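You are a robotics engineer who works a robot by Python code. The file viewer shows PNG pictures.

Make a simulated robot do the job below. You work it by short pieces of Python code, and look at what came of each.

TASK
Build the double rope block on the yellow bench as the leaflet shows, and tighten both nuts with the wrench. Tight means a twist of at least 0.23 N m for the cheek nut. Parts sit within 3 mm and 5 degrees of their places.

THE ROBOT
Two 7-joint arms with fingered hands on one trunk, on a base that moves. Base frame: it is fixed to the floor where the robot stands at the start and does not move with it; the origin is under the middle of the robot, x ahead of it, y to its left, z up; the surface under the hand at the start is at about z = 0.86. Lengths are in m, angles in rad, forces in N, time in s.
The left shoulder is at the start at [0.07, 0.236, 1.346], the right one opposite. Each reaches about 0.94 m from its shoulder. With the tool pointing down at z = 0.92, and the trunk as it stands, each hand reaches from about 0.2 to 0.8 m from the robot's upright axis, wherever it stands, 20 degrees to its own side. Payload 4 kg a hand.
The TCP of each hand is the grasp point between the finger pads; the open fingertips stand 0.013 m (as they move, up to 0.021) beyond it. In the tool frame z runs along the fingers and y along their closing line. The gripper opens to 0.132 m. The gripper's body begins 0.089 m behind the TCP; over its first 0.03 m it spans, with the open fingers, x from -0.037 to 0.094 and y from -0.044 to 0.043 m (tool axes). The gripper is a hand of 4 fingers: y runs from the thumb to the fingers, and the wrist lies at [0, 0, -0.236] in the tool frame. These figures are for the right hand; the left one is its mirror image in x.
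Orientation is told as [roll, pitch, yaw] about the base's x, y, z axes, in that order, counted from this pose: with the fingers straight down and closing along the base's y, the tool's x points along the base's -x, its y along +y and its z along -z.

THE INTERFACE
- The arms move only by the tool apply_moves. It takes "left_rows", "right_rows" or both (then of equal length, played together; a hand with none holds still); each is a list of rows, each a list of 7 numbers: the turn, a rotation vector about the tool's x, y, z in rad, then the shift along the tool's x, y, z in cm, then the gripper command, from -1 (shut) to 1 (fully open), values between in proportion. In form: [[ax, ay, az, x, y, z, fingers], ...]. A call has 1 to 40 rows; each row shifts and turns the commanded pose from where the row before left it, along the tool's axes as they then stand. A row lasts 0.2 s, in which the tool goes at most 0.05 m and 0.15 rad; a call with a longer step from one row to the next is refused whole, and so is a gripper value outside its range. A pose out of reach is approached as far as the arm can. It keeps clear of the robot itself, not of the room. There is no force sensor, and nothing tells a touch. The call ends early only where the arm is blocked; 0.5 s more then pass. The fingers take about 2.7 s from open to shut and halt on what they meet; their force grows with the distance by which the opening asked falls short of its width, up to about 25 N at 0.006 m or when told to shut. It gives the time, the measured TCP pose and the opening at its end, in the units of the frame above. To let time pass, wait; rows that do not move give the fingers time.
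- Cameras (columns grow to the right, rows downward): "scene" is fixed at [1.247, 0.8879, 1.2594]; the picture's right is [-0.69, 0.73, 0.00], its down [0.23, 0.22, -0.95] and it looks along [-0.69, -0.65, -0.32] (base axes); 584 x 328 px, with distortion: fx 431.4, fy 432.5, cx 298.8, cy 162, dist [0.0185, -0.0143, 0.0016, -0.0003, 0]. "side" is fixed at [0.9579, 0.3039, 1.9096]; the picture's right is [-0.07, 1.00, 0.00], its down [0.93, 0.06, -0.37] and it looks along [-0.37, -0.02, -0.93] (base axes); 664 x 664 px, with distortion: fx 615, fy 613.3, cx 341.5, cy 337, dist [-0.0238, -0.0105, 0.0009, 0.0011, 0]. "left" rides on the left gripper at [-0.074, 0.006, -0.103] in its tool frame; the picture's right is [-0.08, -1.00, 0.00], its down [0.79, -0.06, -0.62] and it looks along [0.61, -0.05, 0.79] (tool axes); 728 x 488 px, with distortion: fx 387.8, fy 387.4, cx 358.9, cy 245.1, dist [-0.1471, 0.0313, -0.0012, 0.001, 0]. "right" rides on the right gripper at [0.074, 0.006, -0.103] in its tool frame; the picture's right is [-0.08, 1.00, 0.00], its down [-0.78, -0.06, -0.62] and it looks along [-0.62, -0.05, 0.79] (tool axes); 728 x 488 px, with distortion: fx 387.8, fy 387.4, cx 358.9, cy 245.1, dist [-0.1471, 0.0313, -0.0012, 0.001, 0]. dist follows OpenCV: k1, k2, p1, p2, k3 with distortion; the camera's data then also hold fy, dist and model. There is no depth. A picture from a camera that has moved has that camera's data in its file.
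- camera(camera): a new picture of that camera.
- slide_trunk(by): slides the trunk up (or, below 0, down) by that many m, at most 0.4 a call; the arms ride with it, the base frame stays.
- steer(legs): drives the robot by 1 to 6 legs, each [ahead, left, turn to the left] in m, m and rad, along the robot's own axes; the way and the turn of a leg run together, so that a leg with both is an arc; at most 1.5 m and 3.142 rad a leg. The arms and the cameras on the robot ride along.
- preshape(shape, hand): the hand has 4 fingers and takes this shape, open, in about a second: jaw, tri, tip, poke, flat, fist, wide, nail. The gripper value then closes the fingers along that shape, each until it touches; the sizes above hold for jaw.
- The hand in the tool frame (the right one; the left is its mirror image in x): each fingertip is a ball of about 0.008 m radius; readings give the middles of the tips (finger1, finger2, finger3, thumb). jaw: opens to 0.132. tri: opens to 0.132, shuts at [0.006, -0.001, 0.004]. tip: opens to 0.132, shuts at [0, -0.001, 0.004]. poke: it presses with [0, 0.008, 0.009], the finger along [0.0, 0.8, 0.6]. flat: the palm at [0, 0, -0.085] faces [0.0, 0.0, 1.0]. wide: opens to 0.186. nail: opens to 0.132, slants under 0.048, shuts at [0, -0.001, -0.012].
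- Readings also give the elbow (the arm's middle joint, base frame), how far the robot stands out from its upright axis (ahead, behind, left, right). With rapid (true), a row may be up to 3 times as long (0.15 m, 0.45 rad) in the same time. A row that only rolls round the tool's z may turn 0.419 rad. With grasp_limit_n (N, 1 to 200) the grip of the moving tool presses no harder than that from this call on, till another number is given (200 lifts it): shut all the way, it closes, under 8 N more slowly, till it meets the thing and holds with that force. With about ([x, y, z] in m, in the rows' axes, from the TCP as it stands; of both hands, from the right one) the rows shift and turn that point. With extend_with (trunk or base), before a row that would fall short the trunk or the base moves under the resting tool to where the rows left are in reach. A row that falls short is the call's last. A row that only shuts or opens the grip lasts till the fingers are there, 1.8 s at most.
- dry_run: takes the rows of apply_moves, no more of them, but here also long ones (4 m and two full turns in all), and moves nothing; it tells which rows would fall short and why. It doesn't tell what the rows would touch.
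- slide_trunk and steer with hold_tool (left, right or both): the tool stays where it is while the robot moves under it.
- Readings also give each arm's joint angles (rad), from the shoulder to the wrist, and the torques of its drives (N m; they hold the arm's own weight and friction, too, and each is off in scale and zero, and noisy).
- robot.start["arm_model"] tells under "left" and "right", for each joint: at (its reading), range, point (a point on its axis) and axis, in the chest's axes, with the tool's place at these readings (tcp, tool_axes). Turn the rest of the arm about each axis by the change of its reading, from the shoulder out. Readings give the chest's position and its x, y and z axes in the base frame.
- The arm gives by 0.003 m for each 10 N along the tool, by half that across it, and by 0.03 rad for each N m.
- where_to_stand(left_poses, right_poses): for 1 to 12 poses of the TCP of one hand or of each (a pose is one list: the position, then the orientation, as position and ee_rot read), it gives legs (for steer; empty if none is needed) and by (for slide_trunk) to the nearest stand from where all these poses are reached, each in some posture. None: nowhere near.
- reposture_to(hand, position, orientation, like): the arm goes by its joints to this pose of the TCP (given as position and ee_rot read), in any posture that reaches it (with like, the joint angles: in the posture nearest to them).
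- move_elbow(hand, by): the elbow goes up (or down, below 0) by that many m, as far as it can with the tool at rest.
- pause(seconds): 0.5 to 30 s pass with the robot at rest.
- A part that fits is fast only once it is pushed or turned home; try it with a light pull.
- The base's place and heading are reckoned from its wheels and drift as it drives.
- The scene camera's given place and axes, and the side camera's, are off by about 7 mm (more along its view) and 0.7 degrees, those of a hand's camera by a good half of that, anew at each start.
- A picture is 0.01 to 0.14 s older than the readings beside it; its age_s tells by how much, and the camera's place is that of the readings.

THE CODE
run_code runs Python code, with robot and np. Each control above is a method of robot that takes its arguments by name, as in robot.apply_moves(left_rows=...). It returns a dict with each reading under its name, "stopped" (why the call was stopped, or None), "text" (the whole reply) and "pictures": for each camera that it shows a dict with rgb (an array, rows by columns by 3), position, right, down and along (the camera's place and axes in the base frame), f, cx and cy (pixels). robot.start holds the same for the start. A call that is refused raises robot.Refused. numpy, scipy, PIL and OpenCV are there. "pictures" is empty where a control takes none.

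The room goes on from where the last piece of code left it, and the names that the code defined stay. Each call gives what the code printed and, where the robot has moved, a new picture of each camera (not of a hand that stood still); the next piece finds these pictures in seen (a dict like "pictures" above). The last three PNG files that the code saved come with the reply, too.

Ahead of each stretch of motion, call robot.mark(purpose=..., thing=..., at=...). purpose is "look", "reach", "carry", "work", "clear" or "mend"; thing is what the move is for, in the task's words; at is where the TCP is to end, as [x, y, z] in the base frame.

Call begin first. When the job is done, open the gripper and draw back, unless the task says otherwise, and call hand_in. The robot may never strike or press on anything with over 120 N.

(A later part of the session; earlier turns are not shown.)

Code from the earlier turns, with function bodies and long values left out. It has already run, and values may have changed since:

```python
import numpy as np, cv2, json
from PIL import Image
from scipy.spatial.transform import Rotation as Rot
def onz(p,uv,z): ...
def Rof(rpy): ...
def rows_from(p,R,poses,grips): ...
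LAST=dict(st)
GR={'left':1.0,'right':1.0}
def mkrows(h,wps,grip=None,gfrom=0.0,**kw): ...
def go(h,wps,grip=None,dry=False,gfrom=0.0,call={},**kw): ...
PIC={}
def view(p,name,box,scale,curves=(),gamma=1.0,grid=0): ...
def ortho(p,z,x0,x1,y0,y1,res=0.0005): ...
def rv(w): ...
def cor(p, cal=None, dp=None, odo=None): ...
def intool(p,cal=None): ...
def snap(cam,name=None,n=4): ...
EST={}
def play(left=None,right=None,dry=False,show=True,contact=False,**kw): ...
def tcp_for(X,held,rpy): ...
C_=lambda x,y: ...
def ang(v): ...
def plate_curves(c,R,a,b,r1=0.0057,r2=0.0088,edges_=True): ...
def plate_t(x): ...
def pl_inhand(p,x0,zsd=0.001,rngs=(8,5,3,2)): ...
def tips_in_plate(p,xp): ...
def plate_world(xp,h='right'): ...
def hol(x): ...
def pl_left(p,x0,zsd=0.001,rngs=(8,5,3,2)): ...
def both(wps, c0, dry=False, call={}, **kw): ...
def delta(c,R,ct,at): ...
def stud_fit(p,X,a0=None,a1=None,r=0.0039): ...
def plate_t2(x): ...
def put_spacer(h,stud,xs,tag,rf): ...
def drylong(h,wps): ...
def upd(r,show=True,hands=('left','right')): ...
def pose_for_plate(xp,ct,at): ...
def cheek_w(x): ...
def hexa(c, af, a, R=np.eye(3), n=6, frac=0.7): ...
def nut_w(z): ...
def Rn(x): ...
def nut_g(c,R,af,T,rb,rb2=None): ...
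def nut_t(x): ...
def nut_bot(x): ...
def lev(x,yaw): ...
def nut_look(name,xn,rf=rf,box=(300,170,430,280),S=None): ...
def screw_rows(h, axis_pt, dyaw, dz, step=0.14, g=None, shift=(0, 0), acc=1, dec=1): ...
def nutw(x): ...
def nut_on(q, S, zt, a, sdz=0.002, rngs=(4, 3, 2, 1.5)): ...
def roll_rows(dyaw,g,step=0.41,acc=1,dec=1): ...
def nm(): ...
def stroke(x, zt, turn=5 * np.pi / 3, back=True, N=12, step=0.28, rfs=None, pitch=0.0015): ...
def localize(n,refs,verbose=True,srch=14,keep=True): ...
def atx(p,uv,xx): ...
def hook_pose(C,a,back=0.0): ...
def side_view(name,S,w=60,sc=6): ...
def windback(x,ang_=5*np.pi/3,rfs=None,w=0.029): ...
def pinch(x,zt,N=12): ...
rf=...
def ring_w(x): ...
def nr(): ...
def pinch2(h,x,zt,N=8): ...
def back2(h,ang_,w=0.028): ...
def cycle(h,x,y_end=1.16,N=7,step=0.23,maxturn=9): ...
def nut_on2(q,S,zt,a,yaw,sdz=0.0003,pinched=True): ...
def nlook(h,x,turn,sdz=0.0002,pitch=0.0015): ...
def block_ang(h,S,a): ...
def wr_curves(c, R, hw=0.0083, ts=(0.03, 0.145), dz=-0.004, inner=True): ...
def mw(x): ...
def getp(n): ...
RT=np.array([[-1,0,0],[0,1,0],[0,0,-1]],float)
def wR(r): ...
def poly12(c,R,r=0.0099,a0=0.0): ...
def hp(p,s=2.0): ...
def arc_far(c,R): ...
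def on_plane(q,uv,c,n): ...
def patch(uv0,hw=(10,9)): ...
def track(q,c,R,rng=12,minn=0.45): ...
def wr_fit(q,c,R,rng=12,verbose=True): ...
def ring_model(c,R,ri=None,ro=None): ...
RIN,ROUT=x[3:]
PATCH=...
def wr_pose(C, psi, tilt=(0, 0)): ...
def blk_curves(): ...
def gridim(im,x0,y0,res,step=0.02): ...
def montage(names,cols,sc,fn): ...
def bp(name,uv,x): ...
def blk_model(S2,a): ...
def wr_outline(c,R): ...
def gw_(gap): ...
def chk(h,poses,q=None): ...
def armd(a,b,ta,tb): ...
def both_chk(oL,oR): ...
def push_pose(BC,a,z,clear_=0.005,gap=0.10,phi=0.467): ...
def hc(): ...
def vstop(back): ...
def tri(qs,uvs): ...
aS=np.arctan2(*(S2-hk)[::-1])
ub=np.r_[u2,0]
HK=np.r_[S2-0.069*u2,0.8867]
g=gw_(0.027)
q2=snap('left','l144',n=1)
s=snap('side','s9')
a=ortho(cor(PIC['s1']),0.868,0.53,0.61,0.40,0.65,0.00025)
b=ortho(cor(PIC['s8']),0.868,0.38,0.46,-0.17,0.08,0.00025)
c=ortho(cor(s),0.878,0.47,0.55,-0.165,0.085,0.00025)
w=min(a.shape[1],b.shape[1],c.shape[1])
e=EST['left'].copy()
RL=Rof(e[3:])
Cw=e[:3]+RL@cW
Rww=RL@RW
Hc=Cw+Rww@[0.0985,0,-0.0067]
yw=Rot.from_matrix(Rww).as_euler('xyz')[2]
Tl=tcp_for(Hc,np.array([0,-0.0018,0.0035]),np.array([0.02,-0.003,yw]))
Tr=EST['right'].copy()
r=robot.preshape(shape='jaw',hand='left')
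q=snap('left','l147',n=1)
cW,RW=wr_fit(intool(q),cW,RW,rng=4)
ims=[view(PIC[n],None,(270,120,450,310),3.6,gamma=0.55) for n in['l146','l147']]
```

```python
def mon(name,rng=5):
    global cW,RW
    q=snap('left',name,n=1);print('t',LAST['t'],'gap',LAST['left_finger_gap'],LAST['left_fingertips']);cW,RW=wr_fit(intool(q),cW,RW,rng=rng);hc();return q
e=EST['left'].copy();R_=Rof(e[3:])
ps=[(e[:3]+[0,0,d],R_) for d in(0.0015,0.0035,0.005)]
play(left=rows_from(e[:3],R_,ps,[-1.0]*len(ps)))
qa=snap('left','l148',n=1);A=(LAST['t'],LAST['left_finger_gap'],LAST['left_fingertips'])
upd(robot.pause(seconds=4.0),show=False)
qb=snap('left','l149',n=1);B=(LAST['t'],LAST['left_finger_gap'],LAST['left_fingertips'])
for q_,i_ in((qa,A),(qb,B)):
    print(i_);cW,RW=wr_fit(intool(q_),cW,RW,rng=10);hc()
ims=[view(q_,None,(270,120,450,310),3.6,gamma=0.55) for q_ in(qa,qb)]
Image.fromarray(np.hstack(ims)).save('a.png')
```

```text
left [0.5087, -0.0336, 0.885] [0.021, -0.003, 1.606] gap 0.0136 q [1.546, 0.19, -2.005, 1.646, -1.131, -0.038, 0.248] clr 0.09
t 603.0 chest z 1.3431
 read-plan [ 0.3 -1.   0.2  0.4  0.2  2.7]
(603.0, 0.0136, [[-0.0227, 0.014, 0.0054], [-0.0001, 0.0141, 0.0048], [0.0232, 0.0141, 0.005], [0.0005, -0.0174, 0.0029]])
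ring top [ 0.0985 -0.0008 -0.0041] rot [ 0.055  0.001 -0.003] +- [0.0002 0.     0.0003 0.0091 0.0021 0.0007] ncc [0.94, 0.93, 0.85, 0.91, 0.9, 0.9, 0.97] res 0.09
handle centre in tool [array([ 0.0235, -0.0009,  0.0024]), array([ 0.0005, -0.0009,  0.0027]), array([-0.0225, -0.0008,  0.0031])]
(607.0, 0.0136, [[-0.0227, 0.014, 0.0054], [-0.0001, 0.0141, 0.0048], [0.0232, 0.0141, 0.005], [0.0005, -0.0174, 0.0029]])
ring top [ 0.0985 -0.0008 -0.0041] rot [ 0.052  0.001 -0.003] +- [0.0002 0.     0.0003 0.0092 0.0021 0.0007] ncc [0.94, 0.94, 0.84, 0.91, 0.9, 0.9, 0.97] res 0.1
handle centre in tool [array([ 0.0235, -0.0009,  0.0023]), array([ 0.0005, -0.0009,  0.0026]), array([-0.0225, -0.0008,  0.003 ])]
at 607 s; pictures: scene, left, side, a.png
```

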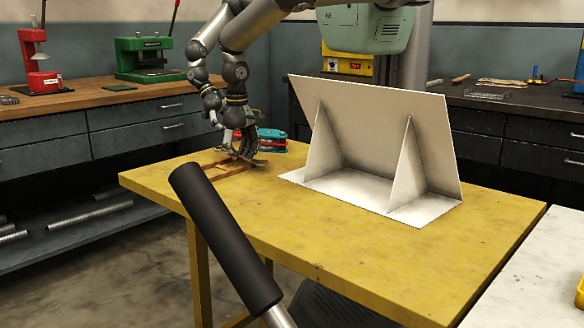

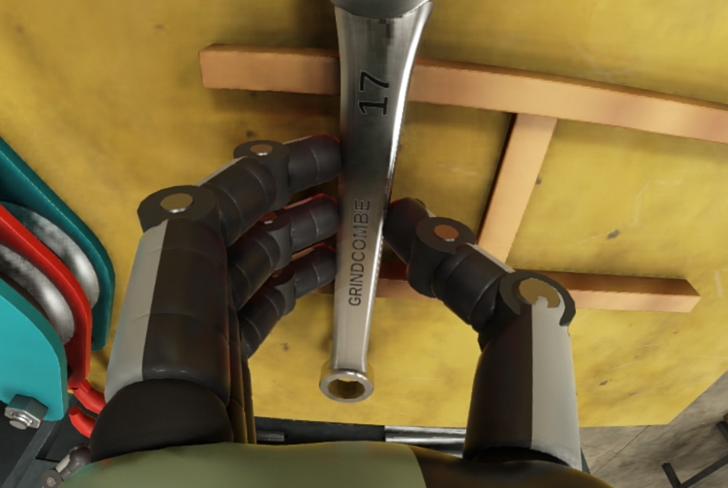

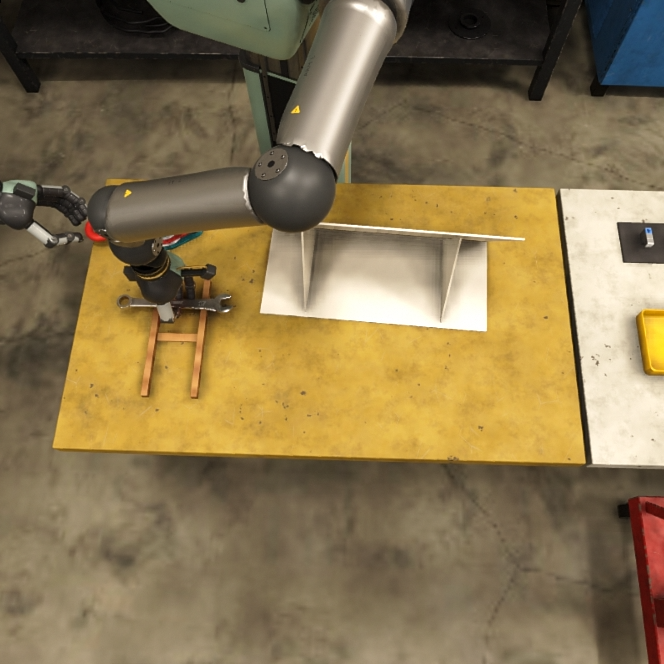

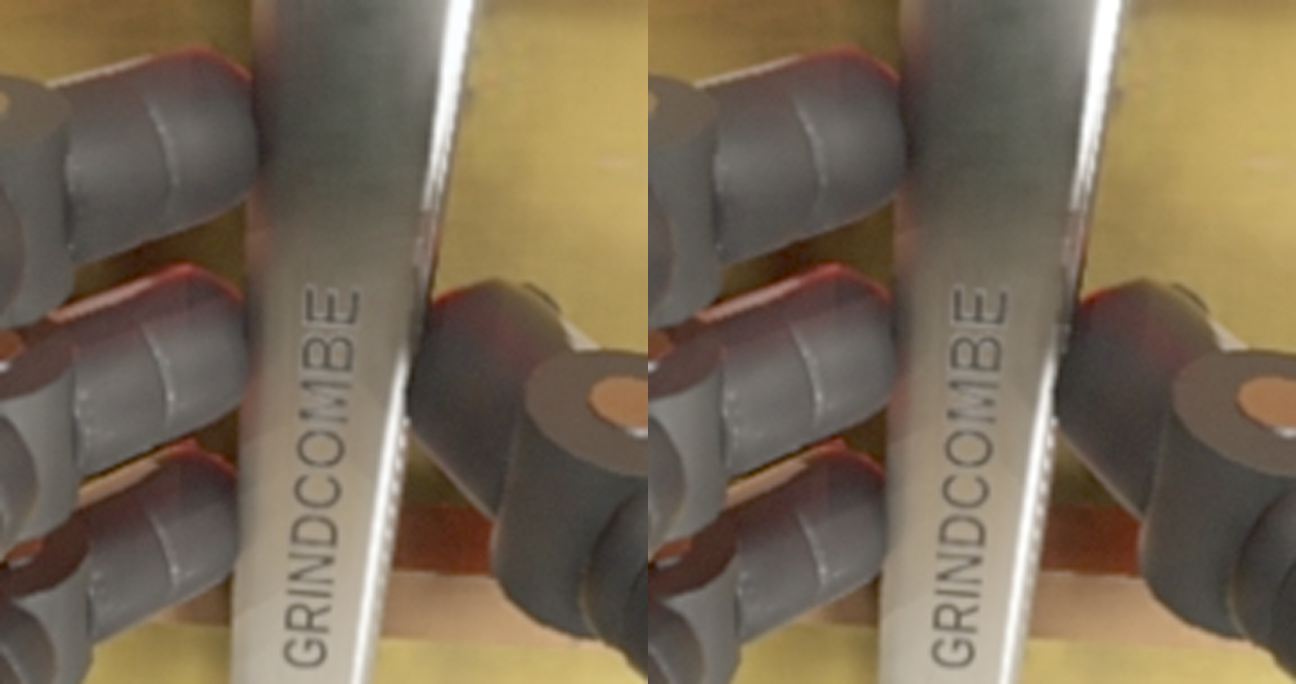

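```python
pr=snap('right','r85');localize('r85',['r1','r4','l34','l52','r29','r67','r69','r70','r73','r81','r82'],keep=False)
def vinfo():
    eR=EST['right'];Rt=Rof(eR[3:]);nb=np.array([-ub[1],ub[0],0])
    for t in LAST['right_fingertips'][1:]:
        d=eR[:3]+Rt@np.array(t)-HK;rr=np.hypot(d[0],d[1]);print('  along %.4f side %.4f up %.4f  clear of tube %.4f'%(d@ub,d@nb,d[2],np.hypot(rr-0.0225,d[2])-0.006-0.0083))
vinfo()
Tr=hook_pose(HK-0.0275*ub-[0,0,0.0005],aS);print(Tr-EST['right'])
rowsR=mkrows('right',[Tr],v=0.003,acc=0,dec=1)
robot.mark(purpose='reach',thing='rope block (hook), to steady it',at=[float(v) for v in Tr[:3]])
play(left=[[0.]*6+[-1.0]]*(len(rowsR)+6),right=rowsR)
mon('l150',10)
pr=snap('right','r86');localize('r86',['r1','r4','l34','l52','r29','r67','r69','r70','r73','r81','r82'],keep=False);vinfo();print(LAST['right_fingertips'])
a=view(PIC['l149'],None,(0,280,130,460),4,gamma=0.7);b=view(PIC['l150'],None,(0,280,130,460),4,gamma=0.7)
Image.fromarray(np.hstack([a,b])).save('a.png')
view(cor(pr),'b.png',(250,150,490,350),4,curves=blk_curves()[:1]+blk_curves()[5:],gamma=0.6)
```

```text
r85 dp [ 0.5  0.3 -0.5  0.9 -0.9 -0.1] +- [0.1 0.1 0.  0.1 0.1 0.2] res 0.84 TCP [ 0.3636 -0.2502  0.892  -0.007  -0.7492  1.6899]
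  along -0.0341 side 0.0231 up 0.0016  clear of tube 0.0045
  along -0.0183 side 0.0227 up 0.0171  clear of tube 0.0041
  along -0.0370 side -0.0223 up 0.0037  clear of tube 0.0067
[-0.0005  0.0078 -0.0025  0.007  -0.0008  0.0007]
STOPPED stopped in row 10 (left hand): the arm was blocked; the commanded pose is now the measured one
left [0.5074, -0.034, 0.8917] [0.021, 0.001, 1.607] gap 0.002 q [1.555, 0.194, -1.997, 1.655, -1.138, -0.031, 0.253] clr 0.094
right [0.3619, -0.2445, 0.8906] [0.005, -0.748, 1.687] gap 0.0295 q [1.419, 1.03, -2.032, 1.693, -0.841, 0.585, -1.351] clr 0.324
t 609.6 chest z 1.3431
t: 609.6
left_position: [0.5074, -0.034, 0.8917]
left_ee_rot: [0.021, 0.001, 1.607]
left_finger_gap: 0.002
left_shape: jaw
left_fingertips: [[-0.023, 0.0044, 0.0027], [0.0001, 0.0079, 0.0048], [0.0239, 0.0031, 0.0028], [-0.0002, -0.0016, -0.0014]]
left_joint angles: [1.555, 0.194, -1.997, 1.655, -1.138, -0.031, 0.253]
left_joint torques: [20.01, 0.98, 8.93, 0.79, -0.06, -0.08, -0.03]
left_elbow: [0.5433, 0.2238, 1.3263]
right_position: [0.3619, -0.2445, 0.8906]
right_ee_rot: [0.005, -0.748, 1.687]
right_finger_gap: 0.0295
right_shape: jaw
right_fingertips: [[0.0229, 0.0223, 0.0056], [-0.0006, 0.0222, 0.0054], [-0.0227, 0.0218, 0.0048], [0.0001, -0.0232, 0.0023]]
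right_joint angles: [1.419, 1.03, -2.032, 1.693, -0.841, 0.585, -1.351]
right_joint torques: [19.93, 2.83, 6.11, 0.04, 0.32, 0.56, -0.22]
right_elbow: [0.146, -0.4789, 1.3007]
left joints allow a turn about the tool's z of: [3.491, -2.793]
right joints allow a turn about the tool's z of: [4.538, -1.745]
trunk travel left (down, up): [-0.823, 0.117]
robot x, y, heading: [0.0603, 0.0991, -0.336]
stands out: [0.531, 0.288, 0.343, 0.599]
chest position: [0.0648, 0.0962, 1.3431]
chest axes: [[0.9447, -0.328, -0.0036], [0.3281, 0.9447, 0.0013], [0.003, -0.0025, 1.0]]
stopped in row 10 (left hand): the arm was blocked; the commanded pose is now the measured one
 read-plan [-1.1 -1.   6.8  0.2  4.1  2.6]
 read-plan [ 0.2 -1.3  1.1  5.   2.  -0.9]
t 609.6 gap 0.002 [[-0.023, 0.0044, 0.0027], [0.0001, 0.0079, 0.0048], [0.0239, 0.0031, 0.0028], [-0.0002, -0.0016, -0.0014]]
ring top [ 0.0985 -0.0008 -0.0041] rot [ 0.052  0.001 -0.003] +- [0.003 0.003 0.003 0.2   0.1   0.05 ] ncc [] res 0.0
handle centre in tool [array([ 0.0235, -0.0009,  0.0023]), array([ 0.0005, -0.0009,  0.0026]), array([-0.0225, -0.0008,  0.003 ])]
r86 dp [ 1.1  0.9 -1.   0.7 -0.2  1.5] +- [0.1 0.1 0.  0.1 0.2 0.2] res 1.04 TCP [ 0.3633 -0.2432  0.8895  0.005  -0.7493  1.6922]
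  along -0.0274 side 0.0226 up -0.0007  clear of tube -0.0013
  along -0.0116 side 0.0222 up 0.0148  clear of tube 0.0007
  along -0.0298 side -0.0228 up 0.0010  clear of tube 0.0008
[[0.0229, 0.0223, 0.0056], [-0.0006, 0.0222, 0.0054], [-0.0227, 0.0218, 0.0048], [0.0001, -0.0232, 0.0023]]
at 610 s; pictures: scene, right, left, side, a.png, b.png
```

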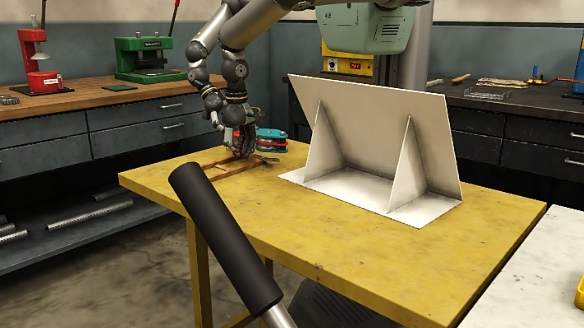

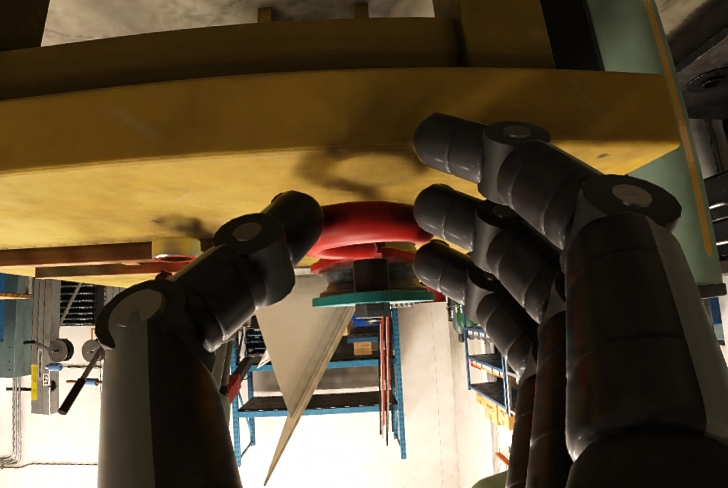

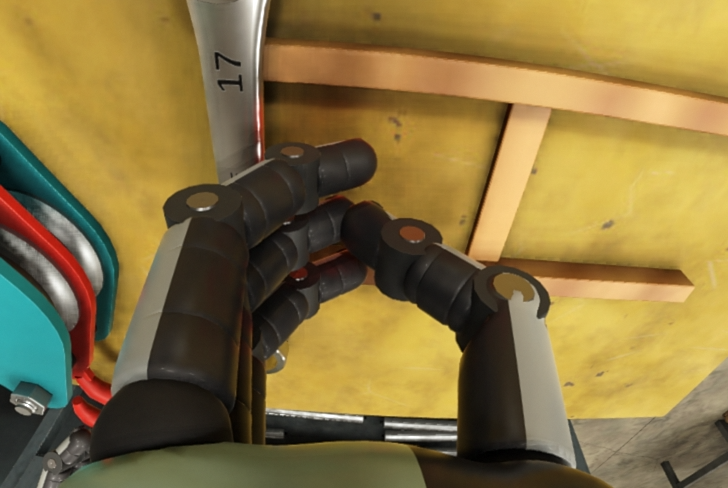

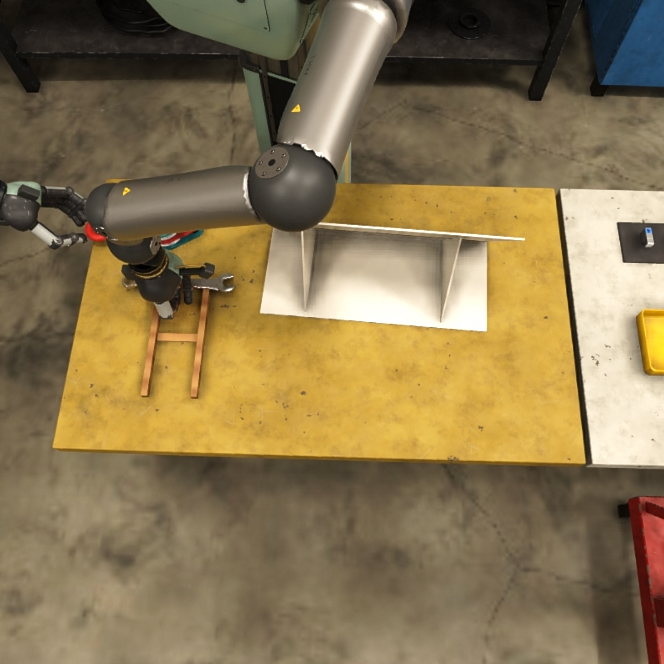

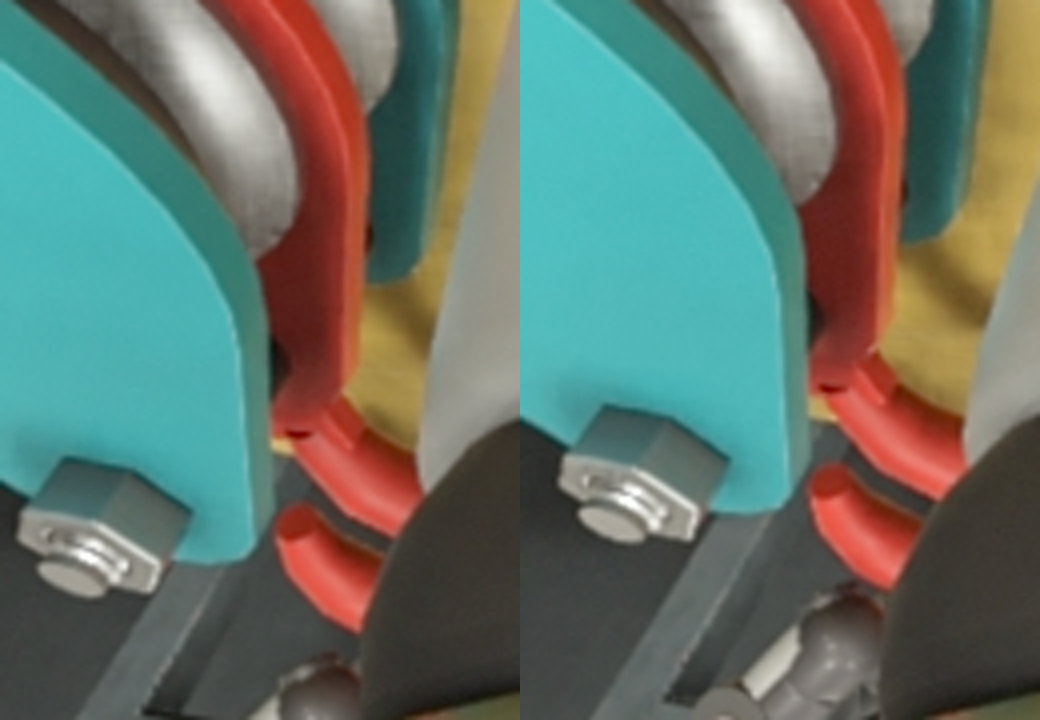

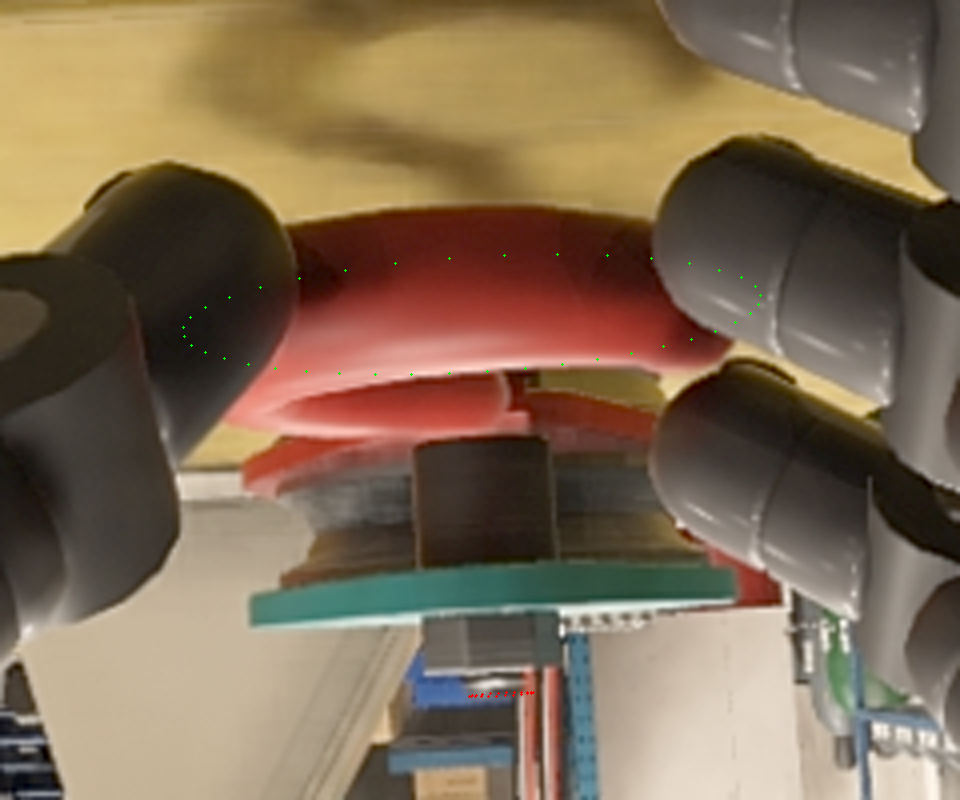

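```python
for n in [k for k in PIC if k[0]=='l' and k[1:].isdigit() and 58<=int(k[1:])<=108]:
    t=PIC[n]['tips'];print(n,t[1][1:].round(4),t[3][1:].round(4),'d',np.linalg.norm(t[1]-t[3]).round(4),'out',t[0][1].round(3),end=' | ')
    if int(n[1:])%2: print()
print()
for n in [k for k in PIC if k[0]=='r' and k[1:].isdigit() and 29<=int(k[1:])<=66]:
    t=PIC[n]['tips'];print(n,t[1][1:].round(4),t[3][1:].round(4),'d',np.linalg.norm(t[1]-t[3]).round(4),'out',t[0][1].round(3),end=' | ')
    if int(n[1:])%2: print()
names=['l%d'%i for i in range(60,108)]
ims=[]
for n in names:
    im=view(PIC[n],None,(300,190,430,290),1.3,gamma=0.6).copy();cv2.putText(im,n,(2,12),0,0.45,(255,0,0),1);ims.append(im)
Image.fromarray(np.vstack([np.hstack(ims[i:i+8]) for i in range(0,48,8)])).save('a.png')
```

```text
l58 [ 0.0118 -0.0107] [-0.0183 -0.0134] d 0.0302 out 0.083 | l59 [ 0.0118 -0.0107] [-0.0183 -0.0134] d 0.0302 out 0.083 | 
l60 [ 0.0118 -0.0107] [-0.0183 -0.0134] d 0.0302 out 0.083 | l61 [ 0.0118 -0.0107] [-0.0171 -0.0129] d 0.029 out 0.083 | 
l62 [ 0.0118 -0.0107] [-0.0171 -0.0129] d 0.029 out 0.083 | l63 [ 0.0118 -0.0107] [-0.0171 -0.0129] d 0.029 out 0.083 | 
l64 [0.0719 0.0057] [-0.074   0.0039] d 0.1459 out 0.102 | l65 [0.0234 0.0058] [-0.0245  0.004 ] d 0.0479 out 0.101 | 
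l66 [0.014  0.0048] [-0.0156  0.0046] d 0.0296 out 0.095 | l67 [0.006  0.0044] [-0.0062  0.0033] d 0.0123 out 0.09 | 
l68 [0.0237 0.0056] [-0.0239  0.003 ] d 0.0477 out 0.102 | l69 [0.0143 0.0054] [-0.0162  0.0027] d 0.0306 out 0.095 | 
l70 [0.0143 0.0054] [-0.0148  0.0026] d 0.0292 out 0.079 | l71 [0.0129 0.0045] [-0.0161  0.0029] d 0.029 out 0.079 | 
l72 [0.0227 0.0053] [-0.0243  0.0028] d 0.0471 out 0.101 | l73 [0.0044 0.005 ] [-0.0042  0.0013] d 0.0094 out 0.083 | 
l74 [0.0217 0.005 ] [-0.0236  0.0039] d 0.0453 out 0.022 | l75 [0.0217 0.005 ] [-0.0236  0.0039] d 0.0453 out 0.022 | 
l76 [0.0166 0.0055] [-0.0149  0.0029] d 0.0316 out 0.005 | l77 [0.0165 0.0062] [-0.0137  0.0031] d 0.0304 out 0.0 | 
l78 [0.0165 0.0062] [-0.0137  0.0031] d 0.0304 out -0.001 | l79 [0.0228 0.0048] [-0.0237  0.0041] d 0.0465 out 0.022 | 
l80 [0.0117 0.0044] [-0.0081  0.0011] d 0.0201 out 0.001 | l81 [0.0206 0.005 ] [-0.0231  0.0046] d 0.0437 out 0.02 | 
l82 [0.0157 0.0045] [-0.0147  0.0031] d 0.0304 out 0.006 | l83 [0.0146 0.0059] [-0.0088  0.001 ] d 0.0239 out 0.005 | 
l84 [0.0721 0.0053] [-0.0718  0.0055] d 0.1439 out 0.096 | l85 [ 0.0207 -0.0118] [-0.0231 -0.0115] d 0.0438 out 0.1 | 
l86 [ 0.0207 -0.0118] [-0.0231 -0.0115] d 0.0438 out 0.101 | l87 [ 0.0137 -0.0114] [-0.0173 -0.0137] d 0.0311 out 0.096 | 
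l88 [ 0.0137 -0.0114] [-0.0173 -0.0137] d 0.0311 out 0.087 | l89 [ 0.0137 -0.0114] [-0.0173 -0.0137] d 0.0311 out 0.087 | 
l90 [ 0.0137 -0.0114] [-0.0157 -0.0131] d 0.0295 out 0.087 | l91 [ 0.012  -0.0116] [-0.0157 -0.0131] d 0.0278 out 0.088 | 
l92 [ 0.0219 -0.0108] [-0.0235 -0.0117] d 0.0454 out 0.102 | l93 [ 0.013  -0.0112] [-0.0157 -0.0123] d 0.0287 out 0.088 | 
l94 [ 0.013  -0.0112] [-0.0157 -0.0123] d 0.0287 out 0.088 | l95 [ 0.013  -0.0112] [-0.0157 -0.0123] d 0.0287 out 0.088 | 
l96 [ 0.013  -0.0112] [-0.0157 -0.0123] d 0.0287 out 0.088 | l97 [ 0.0107 -0.0136] [-0.0157 -0.0123] d 0.0264 out 0.088 | 
l98 [ 0.0107 -0.0136] [-0.0146 -0.0131] d 0.0253 out 0.088 | l99 [ 0.0218 -0.0102] [-0.0241 -0.0132] d 0.046 out 0.098 | 
l100 [ 0.0218 -0.0102] [-0.0241 -0.0132] d 0.046 out 0.098 | l101 [ 0.0218 -0.0102] [-0.023 -0.012] d 0.0448 out 0.098 | 
l102 [ 0.012  -0.0111] [-0.0192 -0.0115] d 0.0312 out 0.089 | l103 [ 0.012  -0.0111] [-0.0181 -0.0126] d 0.0301 out 0.085 | 
l104 [ 0.0108 -0.0096] [-0.0181 -0.0126] d 0.0291 out 0.085 | l105 [ 0.0108 -0.0096] [-0.0181 -0.0126] d 0.0291 out 0.083 | 
l106 [ 0.01   -0.0121] [-0.0196 -0.013 ] d 0.0296 out 0.082 | l107 [ 0.0242 -0.0118] [-0.0249 -0.0122] d 0.0491 out 0.101 | 
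l108 [ 0.0216 -0.0106] [-0.0243 -0.0122] d 0.0459 out 0.1 | 
r29 [0.0443 0.005 ] [-0.0464  0.0034] d 0.0907 out 0.103 | 
r30 [0.0443 0.005 ] [-0.0464  0.0034] d 0.0907 out 0.103 | r31 [0.0326 0.0055] [-0.0371  0.0026] d 0.0698 out 0.092 | 
r32 [0.031  0.0039] [-0.0331  0.0031] d 0.0641 out 0.095 | r33 [0.0303 0.0037] [-0.0331  0.0031] d 0.0634 out 0.082 | 
r34 [0.0285 0.0041] [-0.0324  0.0033] d 0.0609 out 0.086 | r35 [-0.003   0.0007] [-0.0202  0.0008] d 0.0172 out 0.082 | 
r36 [0.0031 0.0039] [-0.0076  0.0033] d 0.0108 out 0.078 | r37 [ 0.0223 -0.0108] [-0.0241 -0.0119] d 0.0464 out 0.101 | 
r38 [ 0.0223 -0.0108] [-0.0241 -0.0119] d 0.0464 out 0.101 | r39 [ 0.0129 -0.0112] [-0.0162 -0.0129] d 0.0292 out 0.079 | 
r40 [ 0.022  -0.0109] [-0.0229 -0.0118] d 0.0449 out 0.098 | r41 [ 0.0138 -0.0104] [-0.0165 -0.0132] d 0.0304 out 0.078 | 
r42 [ 0.0219 -0.0119] [-0.0236 -0.012 ] d 0.0455 out 0.102 | r43 [ 0.0134 -0.0112] [-0.0171 -0.0127] d 0.0305 out 0.078 | 
r44 [ 0.0214 -0.0115] [-0.0243 -0.0127] d 0.0457 out 0.101 | r45 [ 0.013  -0.0117] [-0.0165 -0.0128] d 0.0295 out 0.077 | 
r46 [ 0.0222 -0.0111] [-0.0239 -0.0118] d 0.0461 out 0.101 | r47 [ 0.0122 -0.0112] [-0.0175 -0.0121] d 0.0297 out 0.078 | 
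r48 [ 0.0216 -0.0107] [-0.0235 -0.012 ] d 0.0451 out 0.102 | r49 [ 0.0129 -0.0102] [-0.0171 -0.0119] d 0.03 out 0.079 | 
r50 [ 0.0226 -0.0117] [-0.024  -0.0132] d 0.0466 out 0.101 | r51 [ 0.0138 -0.0115] [-0.0164 -0.0127] d 0.0302 out 0.076 | 
r52 [ 0.0222 -0.0109] [-0.0239 -0.0119] d 0.0461 out 0.1 | r53 [ 0.013  -0.0105] [-0.0171 -0.013 ] d 0.0302 out 0.082 | 
r54 [ 0.0221 -0.0113] [-0.0236 -0.0127] d 0.0457 out 0.1 | r55 [ 0.0127 -0.0113] [-0.0156 -0.0137] d 0.0284 out 0.084 | 
r56 [ 0.0127 -0.0113] [-0.0156 -0.0137] d 0.0284 out 0.084 | r57 [ 0.0127 -0.0113] [-0.0162 -0.0132] d 0.029 out 0.084 | 
r58 [ 0.0127 -0.0113] [-0.0174 -0.0131] d 0.0302 out 0.084 | r59 [ 0.0222 -0.0109] [-0.0232 -0.0127] d 0.0454 out 0.1 | 
r60 [ 0.014  -0.0104] [-0.0162 -0.0139] d 0.0304 out 0.083 | r61 [ 0.014  -0.0104] [-0.0162 -0.0139] d 0.0304 out 0.083 | 
r62 [ 0.0133 -0.0108] [-0.0162 -0.0139] d 0.0297 out 0.083 | r63 [ 0.0133 -0.0108] [-0.017 -0.013] d 0.0304 out 0.083 | 
r64 [ 0.0133 -0.0108] [-0.0174 -0.0121] d 0.0307 out 0.083 | r65 [ 0.0133 -0.0108] [-0.0174 -0.0121] d 0.0307 out 0.083 | 
r66 [ 0.0138 -0.0107] [-0.0174 -0.0121] d 0.0312 out 0.083 |
at 610 s; pictures: a.png
```

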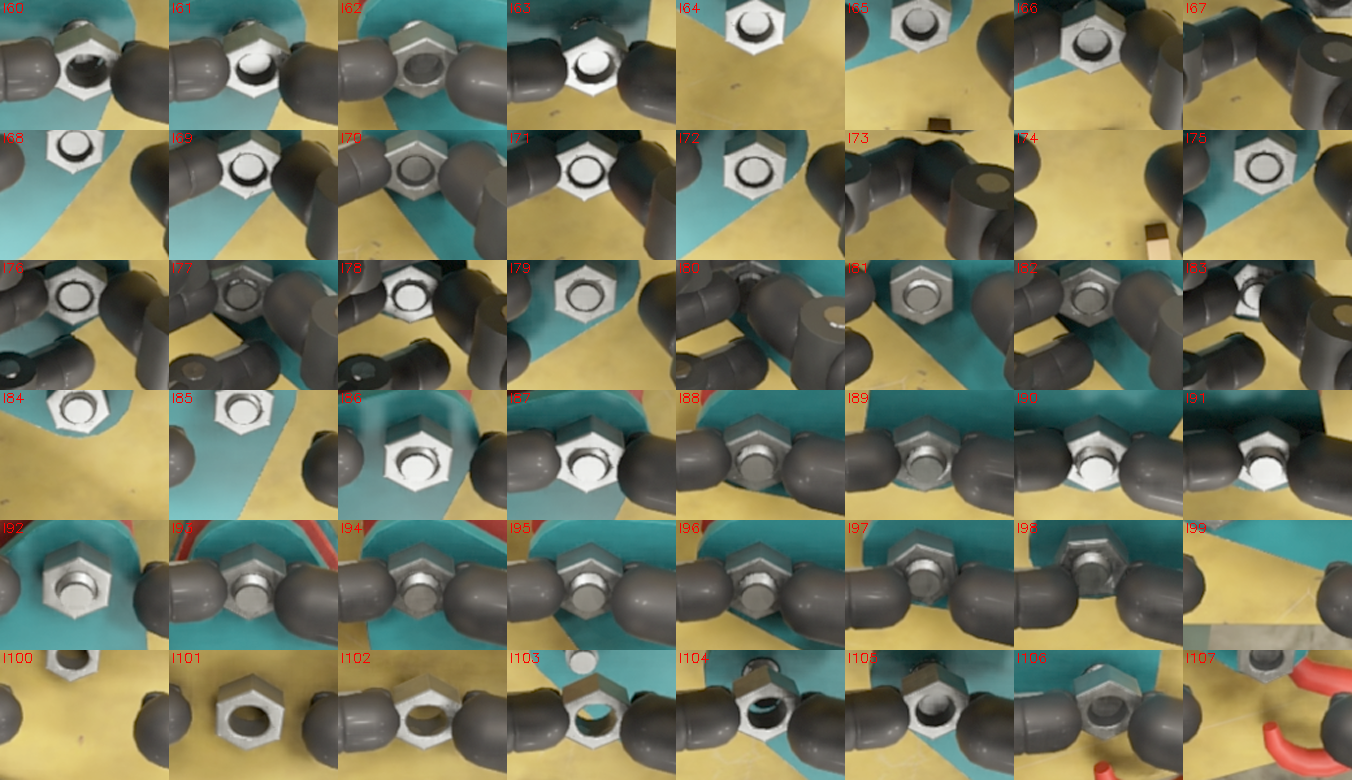

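```python
import inspect
from PIL import Image
a=snap('left','l151'); b=snap('right','r87'); c=snap('side','s10'); d=snap('scene','c10')
Image.fromarray(np.clip(PIC['l151']['rgb'],0,255).astype(np.uint8)).resize((1456,976),Image.LANCZOS).save('a.png')
Image.fromarray(np.clip(PIC['s10']['rgb'],0,255).astype(np.uint8)).resize((1328,1328),Image.LANCZOS).save('b.png')
Image.fromarray(np.clip(PIC['r87']['rgb'],0,255).astype(np.uint8)).resize((1456,976),Image.LANCZOS).save('c.png')
```

```text
at 610 s; pictures: a.png, b.png, c.png
```

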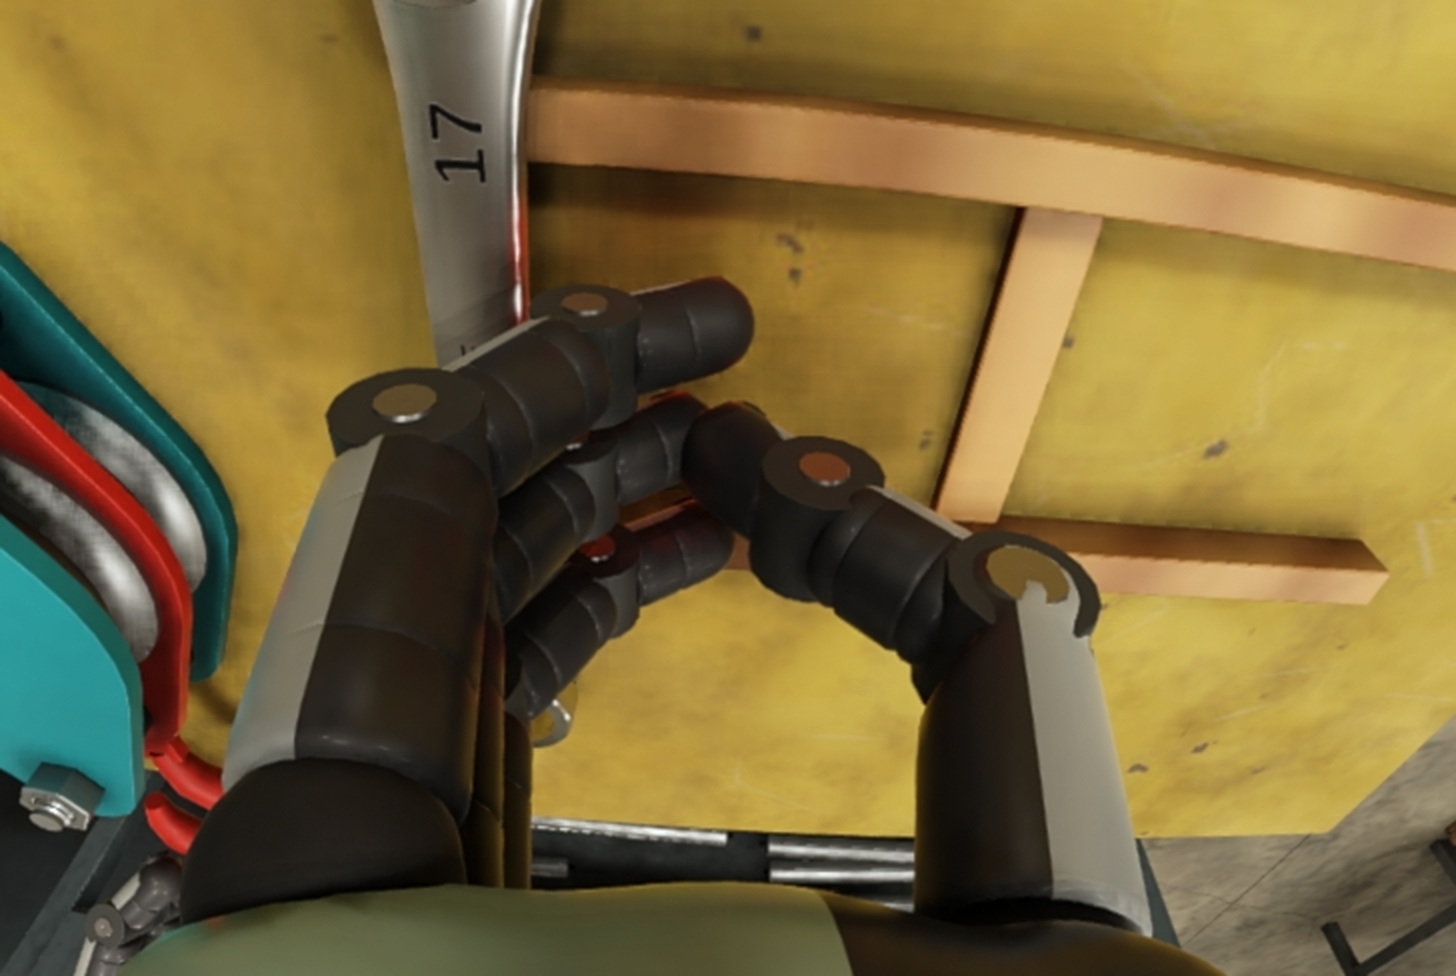

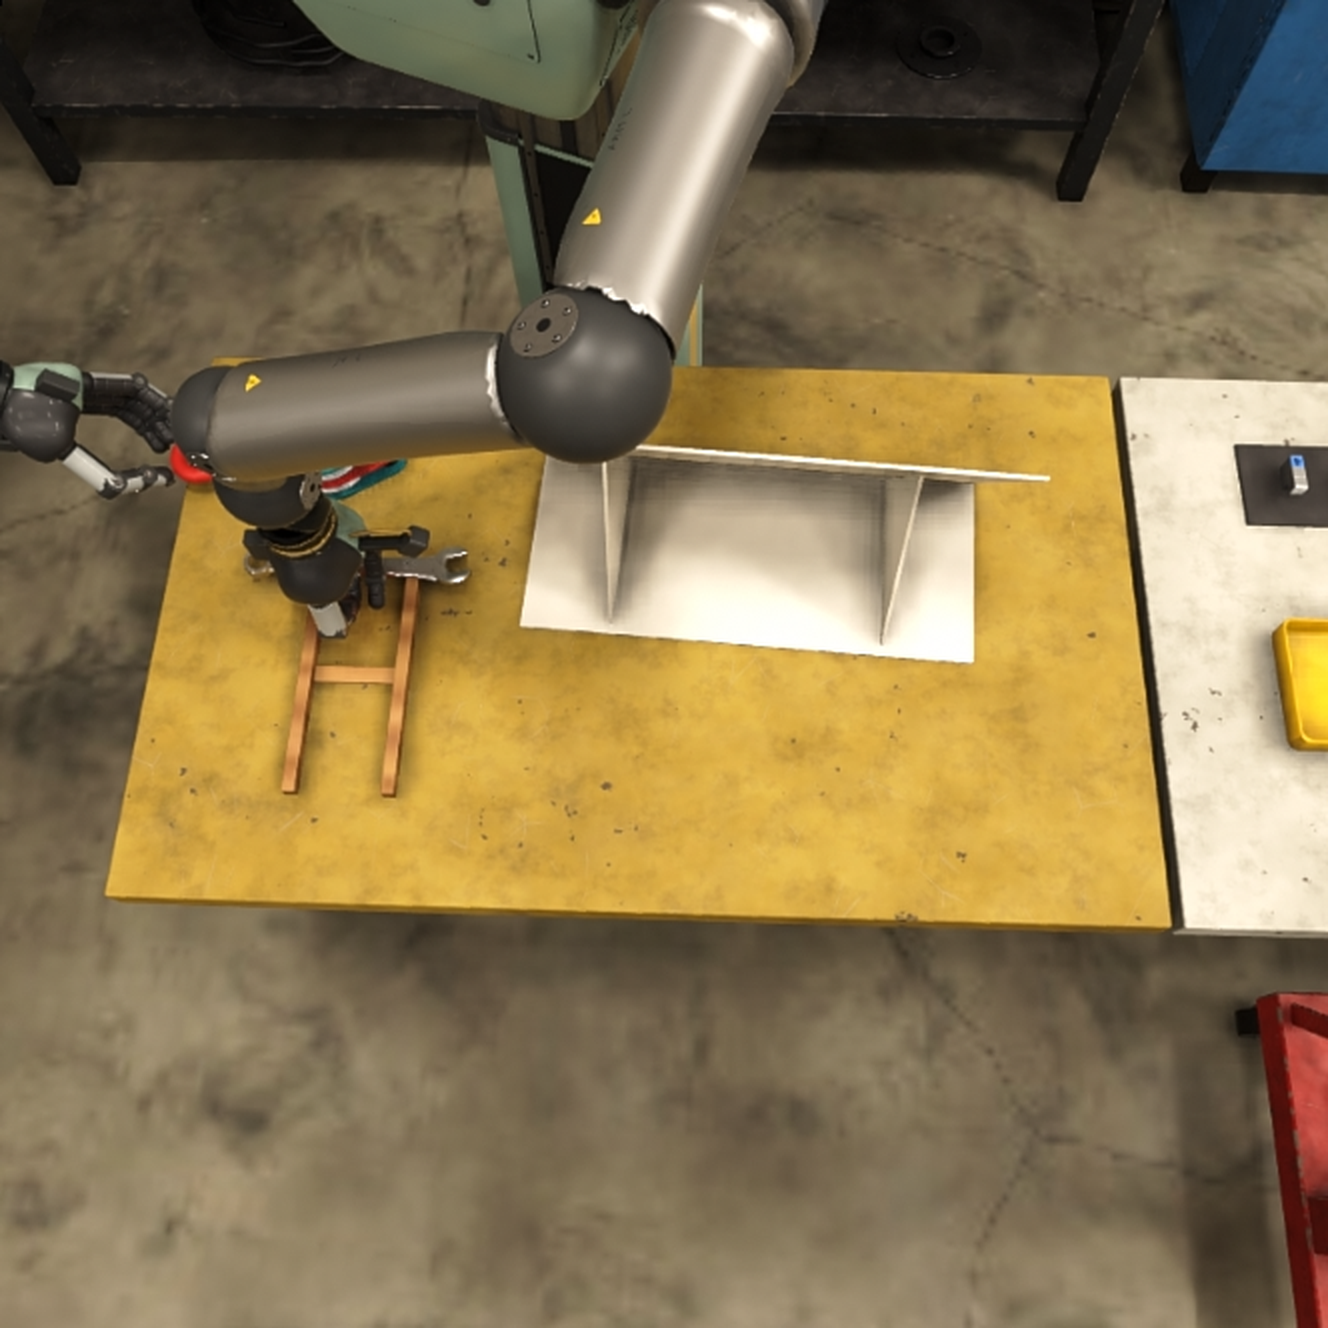

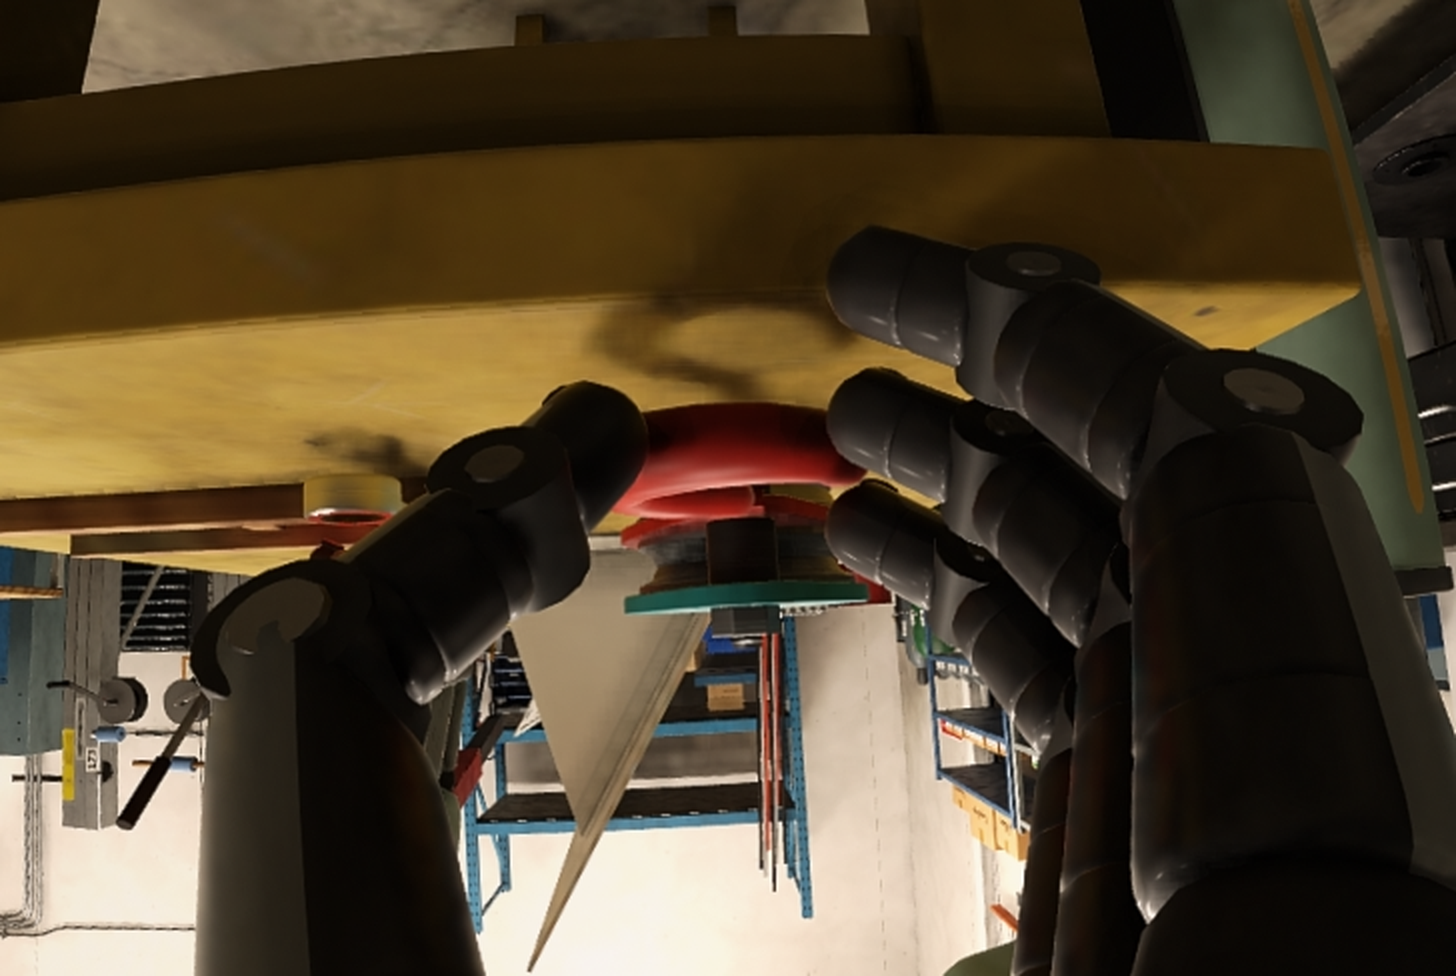

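```python
print(LAST['text'][:2500])
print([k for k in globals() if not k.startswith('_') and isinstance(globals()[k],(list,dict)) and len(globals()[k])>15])
print('RIN',RIN,'ROUT',ROUT, 'cW',cW, 'RT',RT.round(3))
print([X.mean(0).round(4) for X,v in PATCH])
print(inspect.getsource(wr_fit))
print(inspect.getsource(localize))
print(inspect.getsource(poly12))
```

```text
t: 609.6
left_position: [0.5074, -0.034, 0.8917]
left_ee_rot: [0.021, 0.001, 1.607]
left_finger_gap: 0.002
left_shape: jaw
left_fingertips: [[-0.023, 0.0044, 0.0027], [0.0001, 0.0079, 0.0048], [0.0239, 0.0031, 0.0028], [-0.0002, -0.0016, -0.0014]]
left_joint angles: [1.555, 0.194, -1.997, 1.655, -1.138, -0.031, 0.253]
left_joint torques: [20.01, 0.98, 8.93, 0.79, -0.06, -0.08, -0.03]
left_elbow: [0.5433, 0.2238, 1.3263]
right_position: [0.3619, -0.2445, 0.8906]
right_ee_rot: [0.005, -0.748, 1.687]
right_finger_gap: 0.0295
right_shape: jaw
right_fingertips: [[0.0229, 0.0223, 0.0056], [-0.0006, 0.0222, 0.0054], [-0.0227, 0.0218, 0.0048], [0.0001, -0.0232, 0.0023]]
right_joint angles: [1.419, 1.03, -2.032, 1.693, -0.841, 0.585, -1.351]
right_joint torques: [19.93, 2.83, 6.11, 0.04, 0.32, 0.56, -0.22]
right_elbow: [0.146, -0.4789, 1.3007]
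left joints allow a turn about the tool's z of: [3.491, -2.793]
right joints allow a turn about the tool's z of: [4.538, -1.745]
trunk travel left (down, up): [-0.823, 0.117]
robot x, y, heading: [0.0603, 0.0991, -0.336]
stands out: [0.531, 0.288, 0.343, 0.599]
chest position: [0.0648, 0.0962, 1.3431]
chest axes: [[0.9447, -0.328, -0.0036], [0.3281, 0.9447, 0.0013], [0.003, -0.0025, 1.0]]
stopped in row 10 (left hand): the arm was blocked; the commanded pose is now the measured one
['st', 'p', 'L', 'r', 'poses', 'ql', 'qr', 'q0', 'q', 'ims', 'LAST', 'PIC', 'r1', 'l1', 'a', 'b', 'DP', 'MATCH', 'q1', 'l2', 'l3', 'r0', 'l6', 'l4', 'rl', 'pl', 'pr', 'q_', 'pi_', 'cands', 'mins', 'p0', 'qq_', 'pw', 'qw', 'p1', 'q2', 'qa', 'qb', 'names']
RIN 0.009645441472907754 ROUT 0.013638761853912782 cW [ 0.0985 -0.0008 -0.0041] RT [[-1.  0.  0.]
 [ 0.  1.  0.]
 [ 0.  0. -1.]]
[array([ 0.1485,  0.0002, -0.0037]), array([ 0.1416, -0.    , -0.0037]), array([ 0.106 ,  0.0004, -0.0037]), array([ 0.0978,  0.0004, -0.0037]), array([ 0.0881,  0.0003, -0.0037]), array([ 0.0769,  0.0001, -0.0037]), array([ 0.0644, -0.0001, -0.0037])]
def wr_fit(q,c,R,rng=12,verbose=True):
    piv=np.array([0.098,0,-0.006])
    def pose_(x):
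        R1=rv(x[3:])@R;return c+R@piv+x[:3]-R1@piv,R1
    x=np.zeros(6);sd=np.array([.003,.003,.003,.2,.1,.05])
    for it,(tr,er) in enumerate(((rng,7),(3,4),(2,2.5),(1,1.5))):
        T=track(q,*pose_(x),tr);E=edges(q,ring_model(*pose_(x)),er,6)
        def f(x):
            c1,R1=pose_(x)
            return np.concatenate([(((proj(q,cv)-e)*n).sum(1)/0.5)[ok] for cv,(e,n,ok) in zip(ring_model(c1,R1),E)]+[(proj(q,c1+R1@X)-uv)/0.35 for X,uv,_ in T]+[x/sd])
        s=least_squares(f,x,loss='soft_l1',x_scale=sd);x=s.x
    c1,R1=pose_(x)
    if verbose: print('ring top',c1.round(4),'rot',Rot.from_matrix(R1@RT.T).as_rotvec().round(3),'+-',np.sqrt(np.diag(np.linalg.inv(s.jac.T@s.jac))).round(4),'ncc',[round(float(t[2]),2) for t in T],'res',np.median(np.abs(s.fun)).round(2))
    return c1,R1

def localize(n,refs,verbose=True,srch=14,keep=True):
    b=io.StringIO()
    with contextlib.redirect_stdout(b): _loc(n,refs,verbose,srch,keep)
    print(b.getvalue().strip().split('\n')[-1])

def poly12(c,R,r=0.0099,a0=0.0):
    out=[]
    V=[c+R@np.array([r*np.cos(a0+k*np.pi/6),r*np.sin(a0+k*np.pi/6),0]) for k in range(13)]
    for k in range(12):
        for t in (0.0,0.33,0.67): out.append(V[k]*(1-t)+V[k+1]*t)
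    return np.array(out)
at 610 s; pictures: none, as the robot has not moved
```

```python
refsL=rf+['l116','l117','l118','l119','l122']
localize('l151',refsL,keep=False)
refsH=['r1','r4','l34','l52','r29','r67','r69','r70','r73','r81','r82']
localize('r87',refsH,keep=False)
q=cor(PIC['l151']);qr_=cor(PIC['r87']);qs=cor(PIC['s10'])
im=ortho(q,0.8797,0.40,0.62,-0.16,0.09,0.00025)
Image.fromarray(np.clip(im,0,255).astype(np.uint8)).save('a.png')
print(im.shape)
# ring from the right camera
print(onz(qr_,np.array([[351/2,517/2]]),0.883) if False else '')
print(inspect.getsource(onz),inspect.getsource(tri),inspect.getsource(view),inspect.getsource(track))
```

```text
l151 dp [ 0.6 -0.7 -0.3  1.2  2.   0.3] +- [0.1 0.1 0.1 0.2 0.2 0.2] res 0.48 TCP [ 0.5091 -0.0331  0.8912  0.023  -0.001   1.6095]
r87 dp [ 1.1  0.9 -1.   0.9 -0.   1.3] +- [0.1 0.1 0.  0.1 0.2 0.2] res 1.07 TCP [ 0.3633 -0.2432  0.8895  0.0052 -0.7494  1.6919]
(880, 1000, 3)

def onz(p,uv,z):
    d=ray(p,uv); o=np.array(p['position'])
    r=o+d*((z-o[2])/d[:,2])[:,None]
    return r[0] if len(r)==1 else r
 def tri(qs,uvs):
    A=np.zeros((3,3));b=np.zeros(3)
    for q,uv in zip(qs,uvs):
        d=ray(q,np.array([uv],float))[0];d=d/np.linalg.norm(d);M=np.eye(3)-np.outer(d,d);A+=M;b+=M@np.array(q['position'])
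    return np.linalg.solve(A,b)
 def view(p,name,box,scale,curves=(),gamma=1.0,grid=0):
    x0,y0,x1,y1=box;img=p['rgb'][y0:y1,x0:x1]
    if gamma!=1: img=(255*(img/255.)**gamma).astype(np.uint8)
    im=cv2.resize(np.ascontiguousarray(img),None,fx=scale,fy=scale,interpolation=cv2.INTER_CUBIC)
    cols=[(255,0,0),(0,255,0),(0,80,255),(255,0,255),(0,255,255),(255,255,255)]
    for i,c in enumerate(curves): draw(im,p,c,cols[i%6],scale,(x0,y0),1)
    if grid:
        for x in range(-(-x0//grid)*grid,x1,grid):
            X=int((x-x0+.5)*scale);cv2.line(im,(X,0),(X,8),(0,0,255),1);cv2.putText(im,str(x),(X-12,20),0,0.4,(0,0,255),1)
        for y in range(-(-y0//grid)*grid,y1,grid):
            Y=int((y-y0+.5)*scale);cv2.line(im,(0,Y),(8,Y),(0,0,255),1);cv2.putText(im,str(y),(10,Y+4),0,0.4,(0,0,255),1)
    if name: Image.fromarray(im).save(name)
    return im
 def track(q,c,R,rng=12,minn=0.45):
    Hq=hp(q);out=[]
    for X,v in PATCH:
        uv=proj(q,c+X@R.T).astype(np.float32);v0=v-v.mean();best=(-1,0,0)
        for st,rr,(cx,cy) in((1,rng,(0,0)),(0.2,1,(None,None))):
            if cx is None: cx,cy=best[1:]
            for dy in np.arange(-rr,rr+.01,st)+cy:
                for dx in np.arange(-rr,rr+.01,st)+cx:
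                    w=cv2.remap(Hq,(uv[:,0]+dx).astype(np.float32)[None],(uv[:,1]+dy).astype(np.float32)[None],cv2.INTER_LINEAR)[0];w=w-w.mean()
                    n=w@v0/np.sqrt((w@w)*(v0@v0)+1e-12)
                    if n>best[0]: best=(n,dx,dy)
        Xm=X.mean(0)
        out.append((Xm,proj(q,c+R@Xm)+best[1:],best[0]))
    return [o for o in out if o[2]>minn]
at 610 s; pictures: a.png
```

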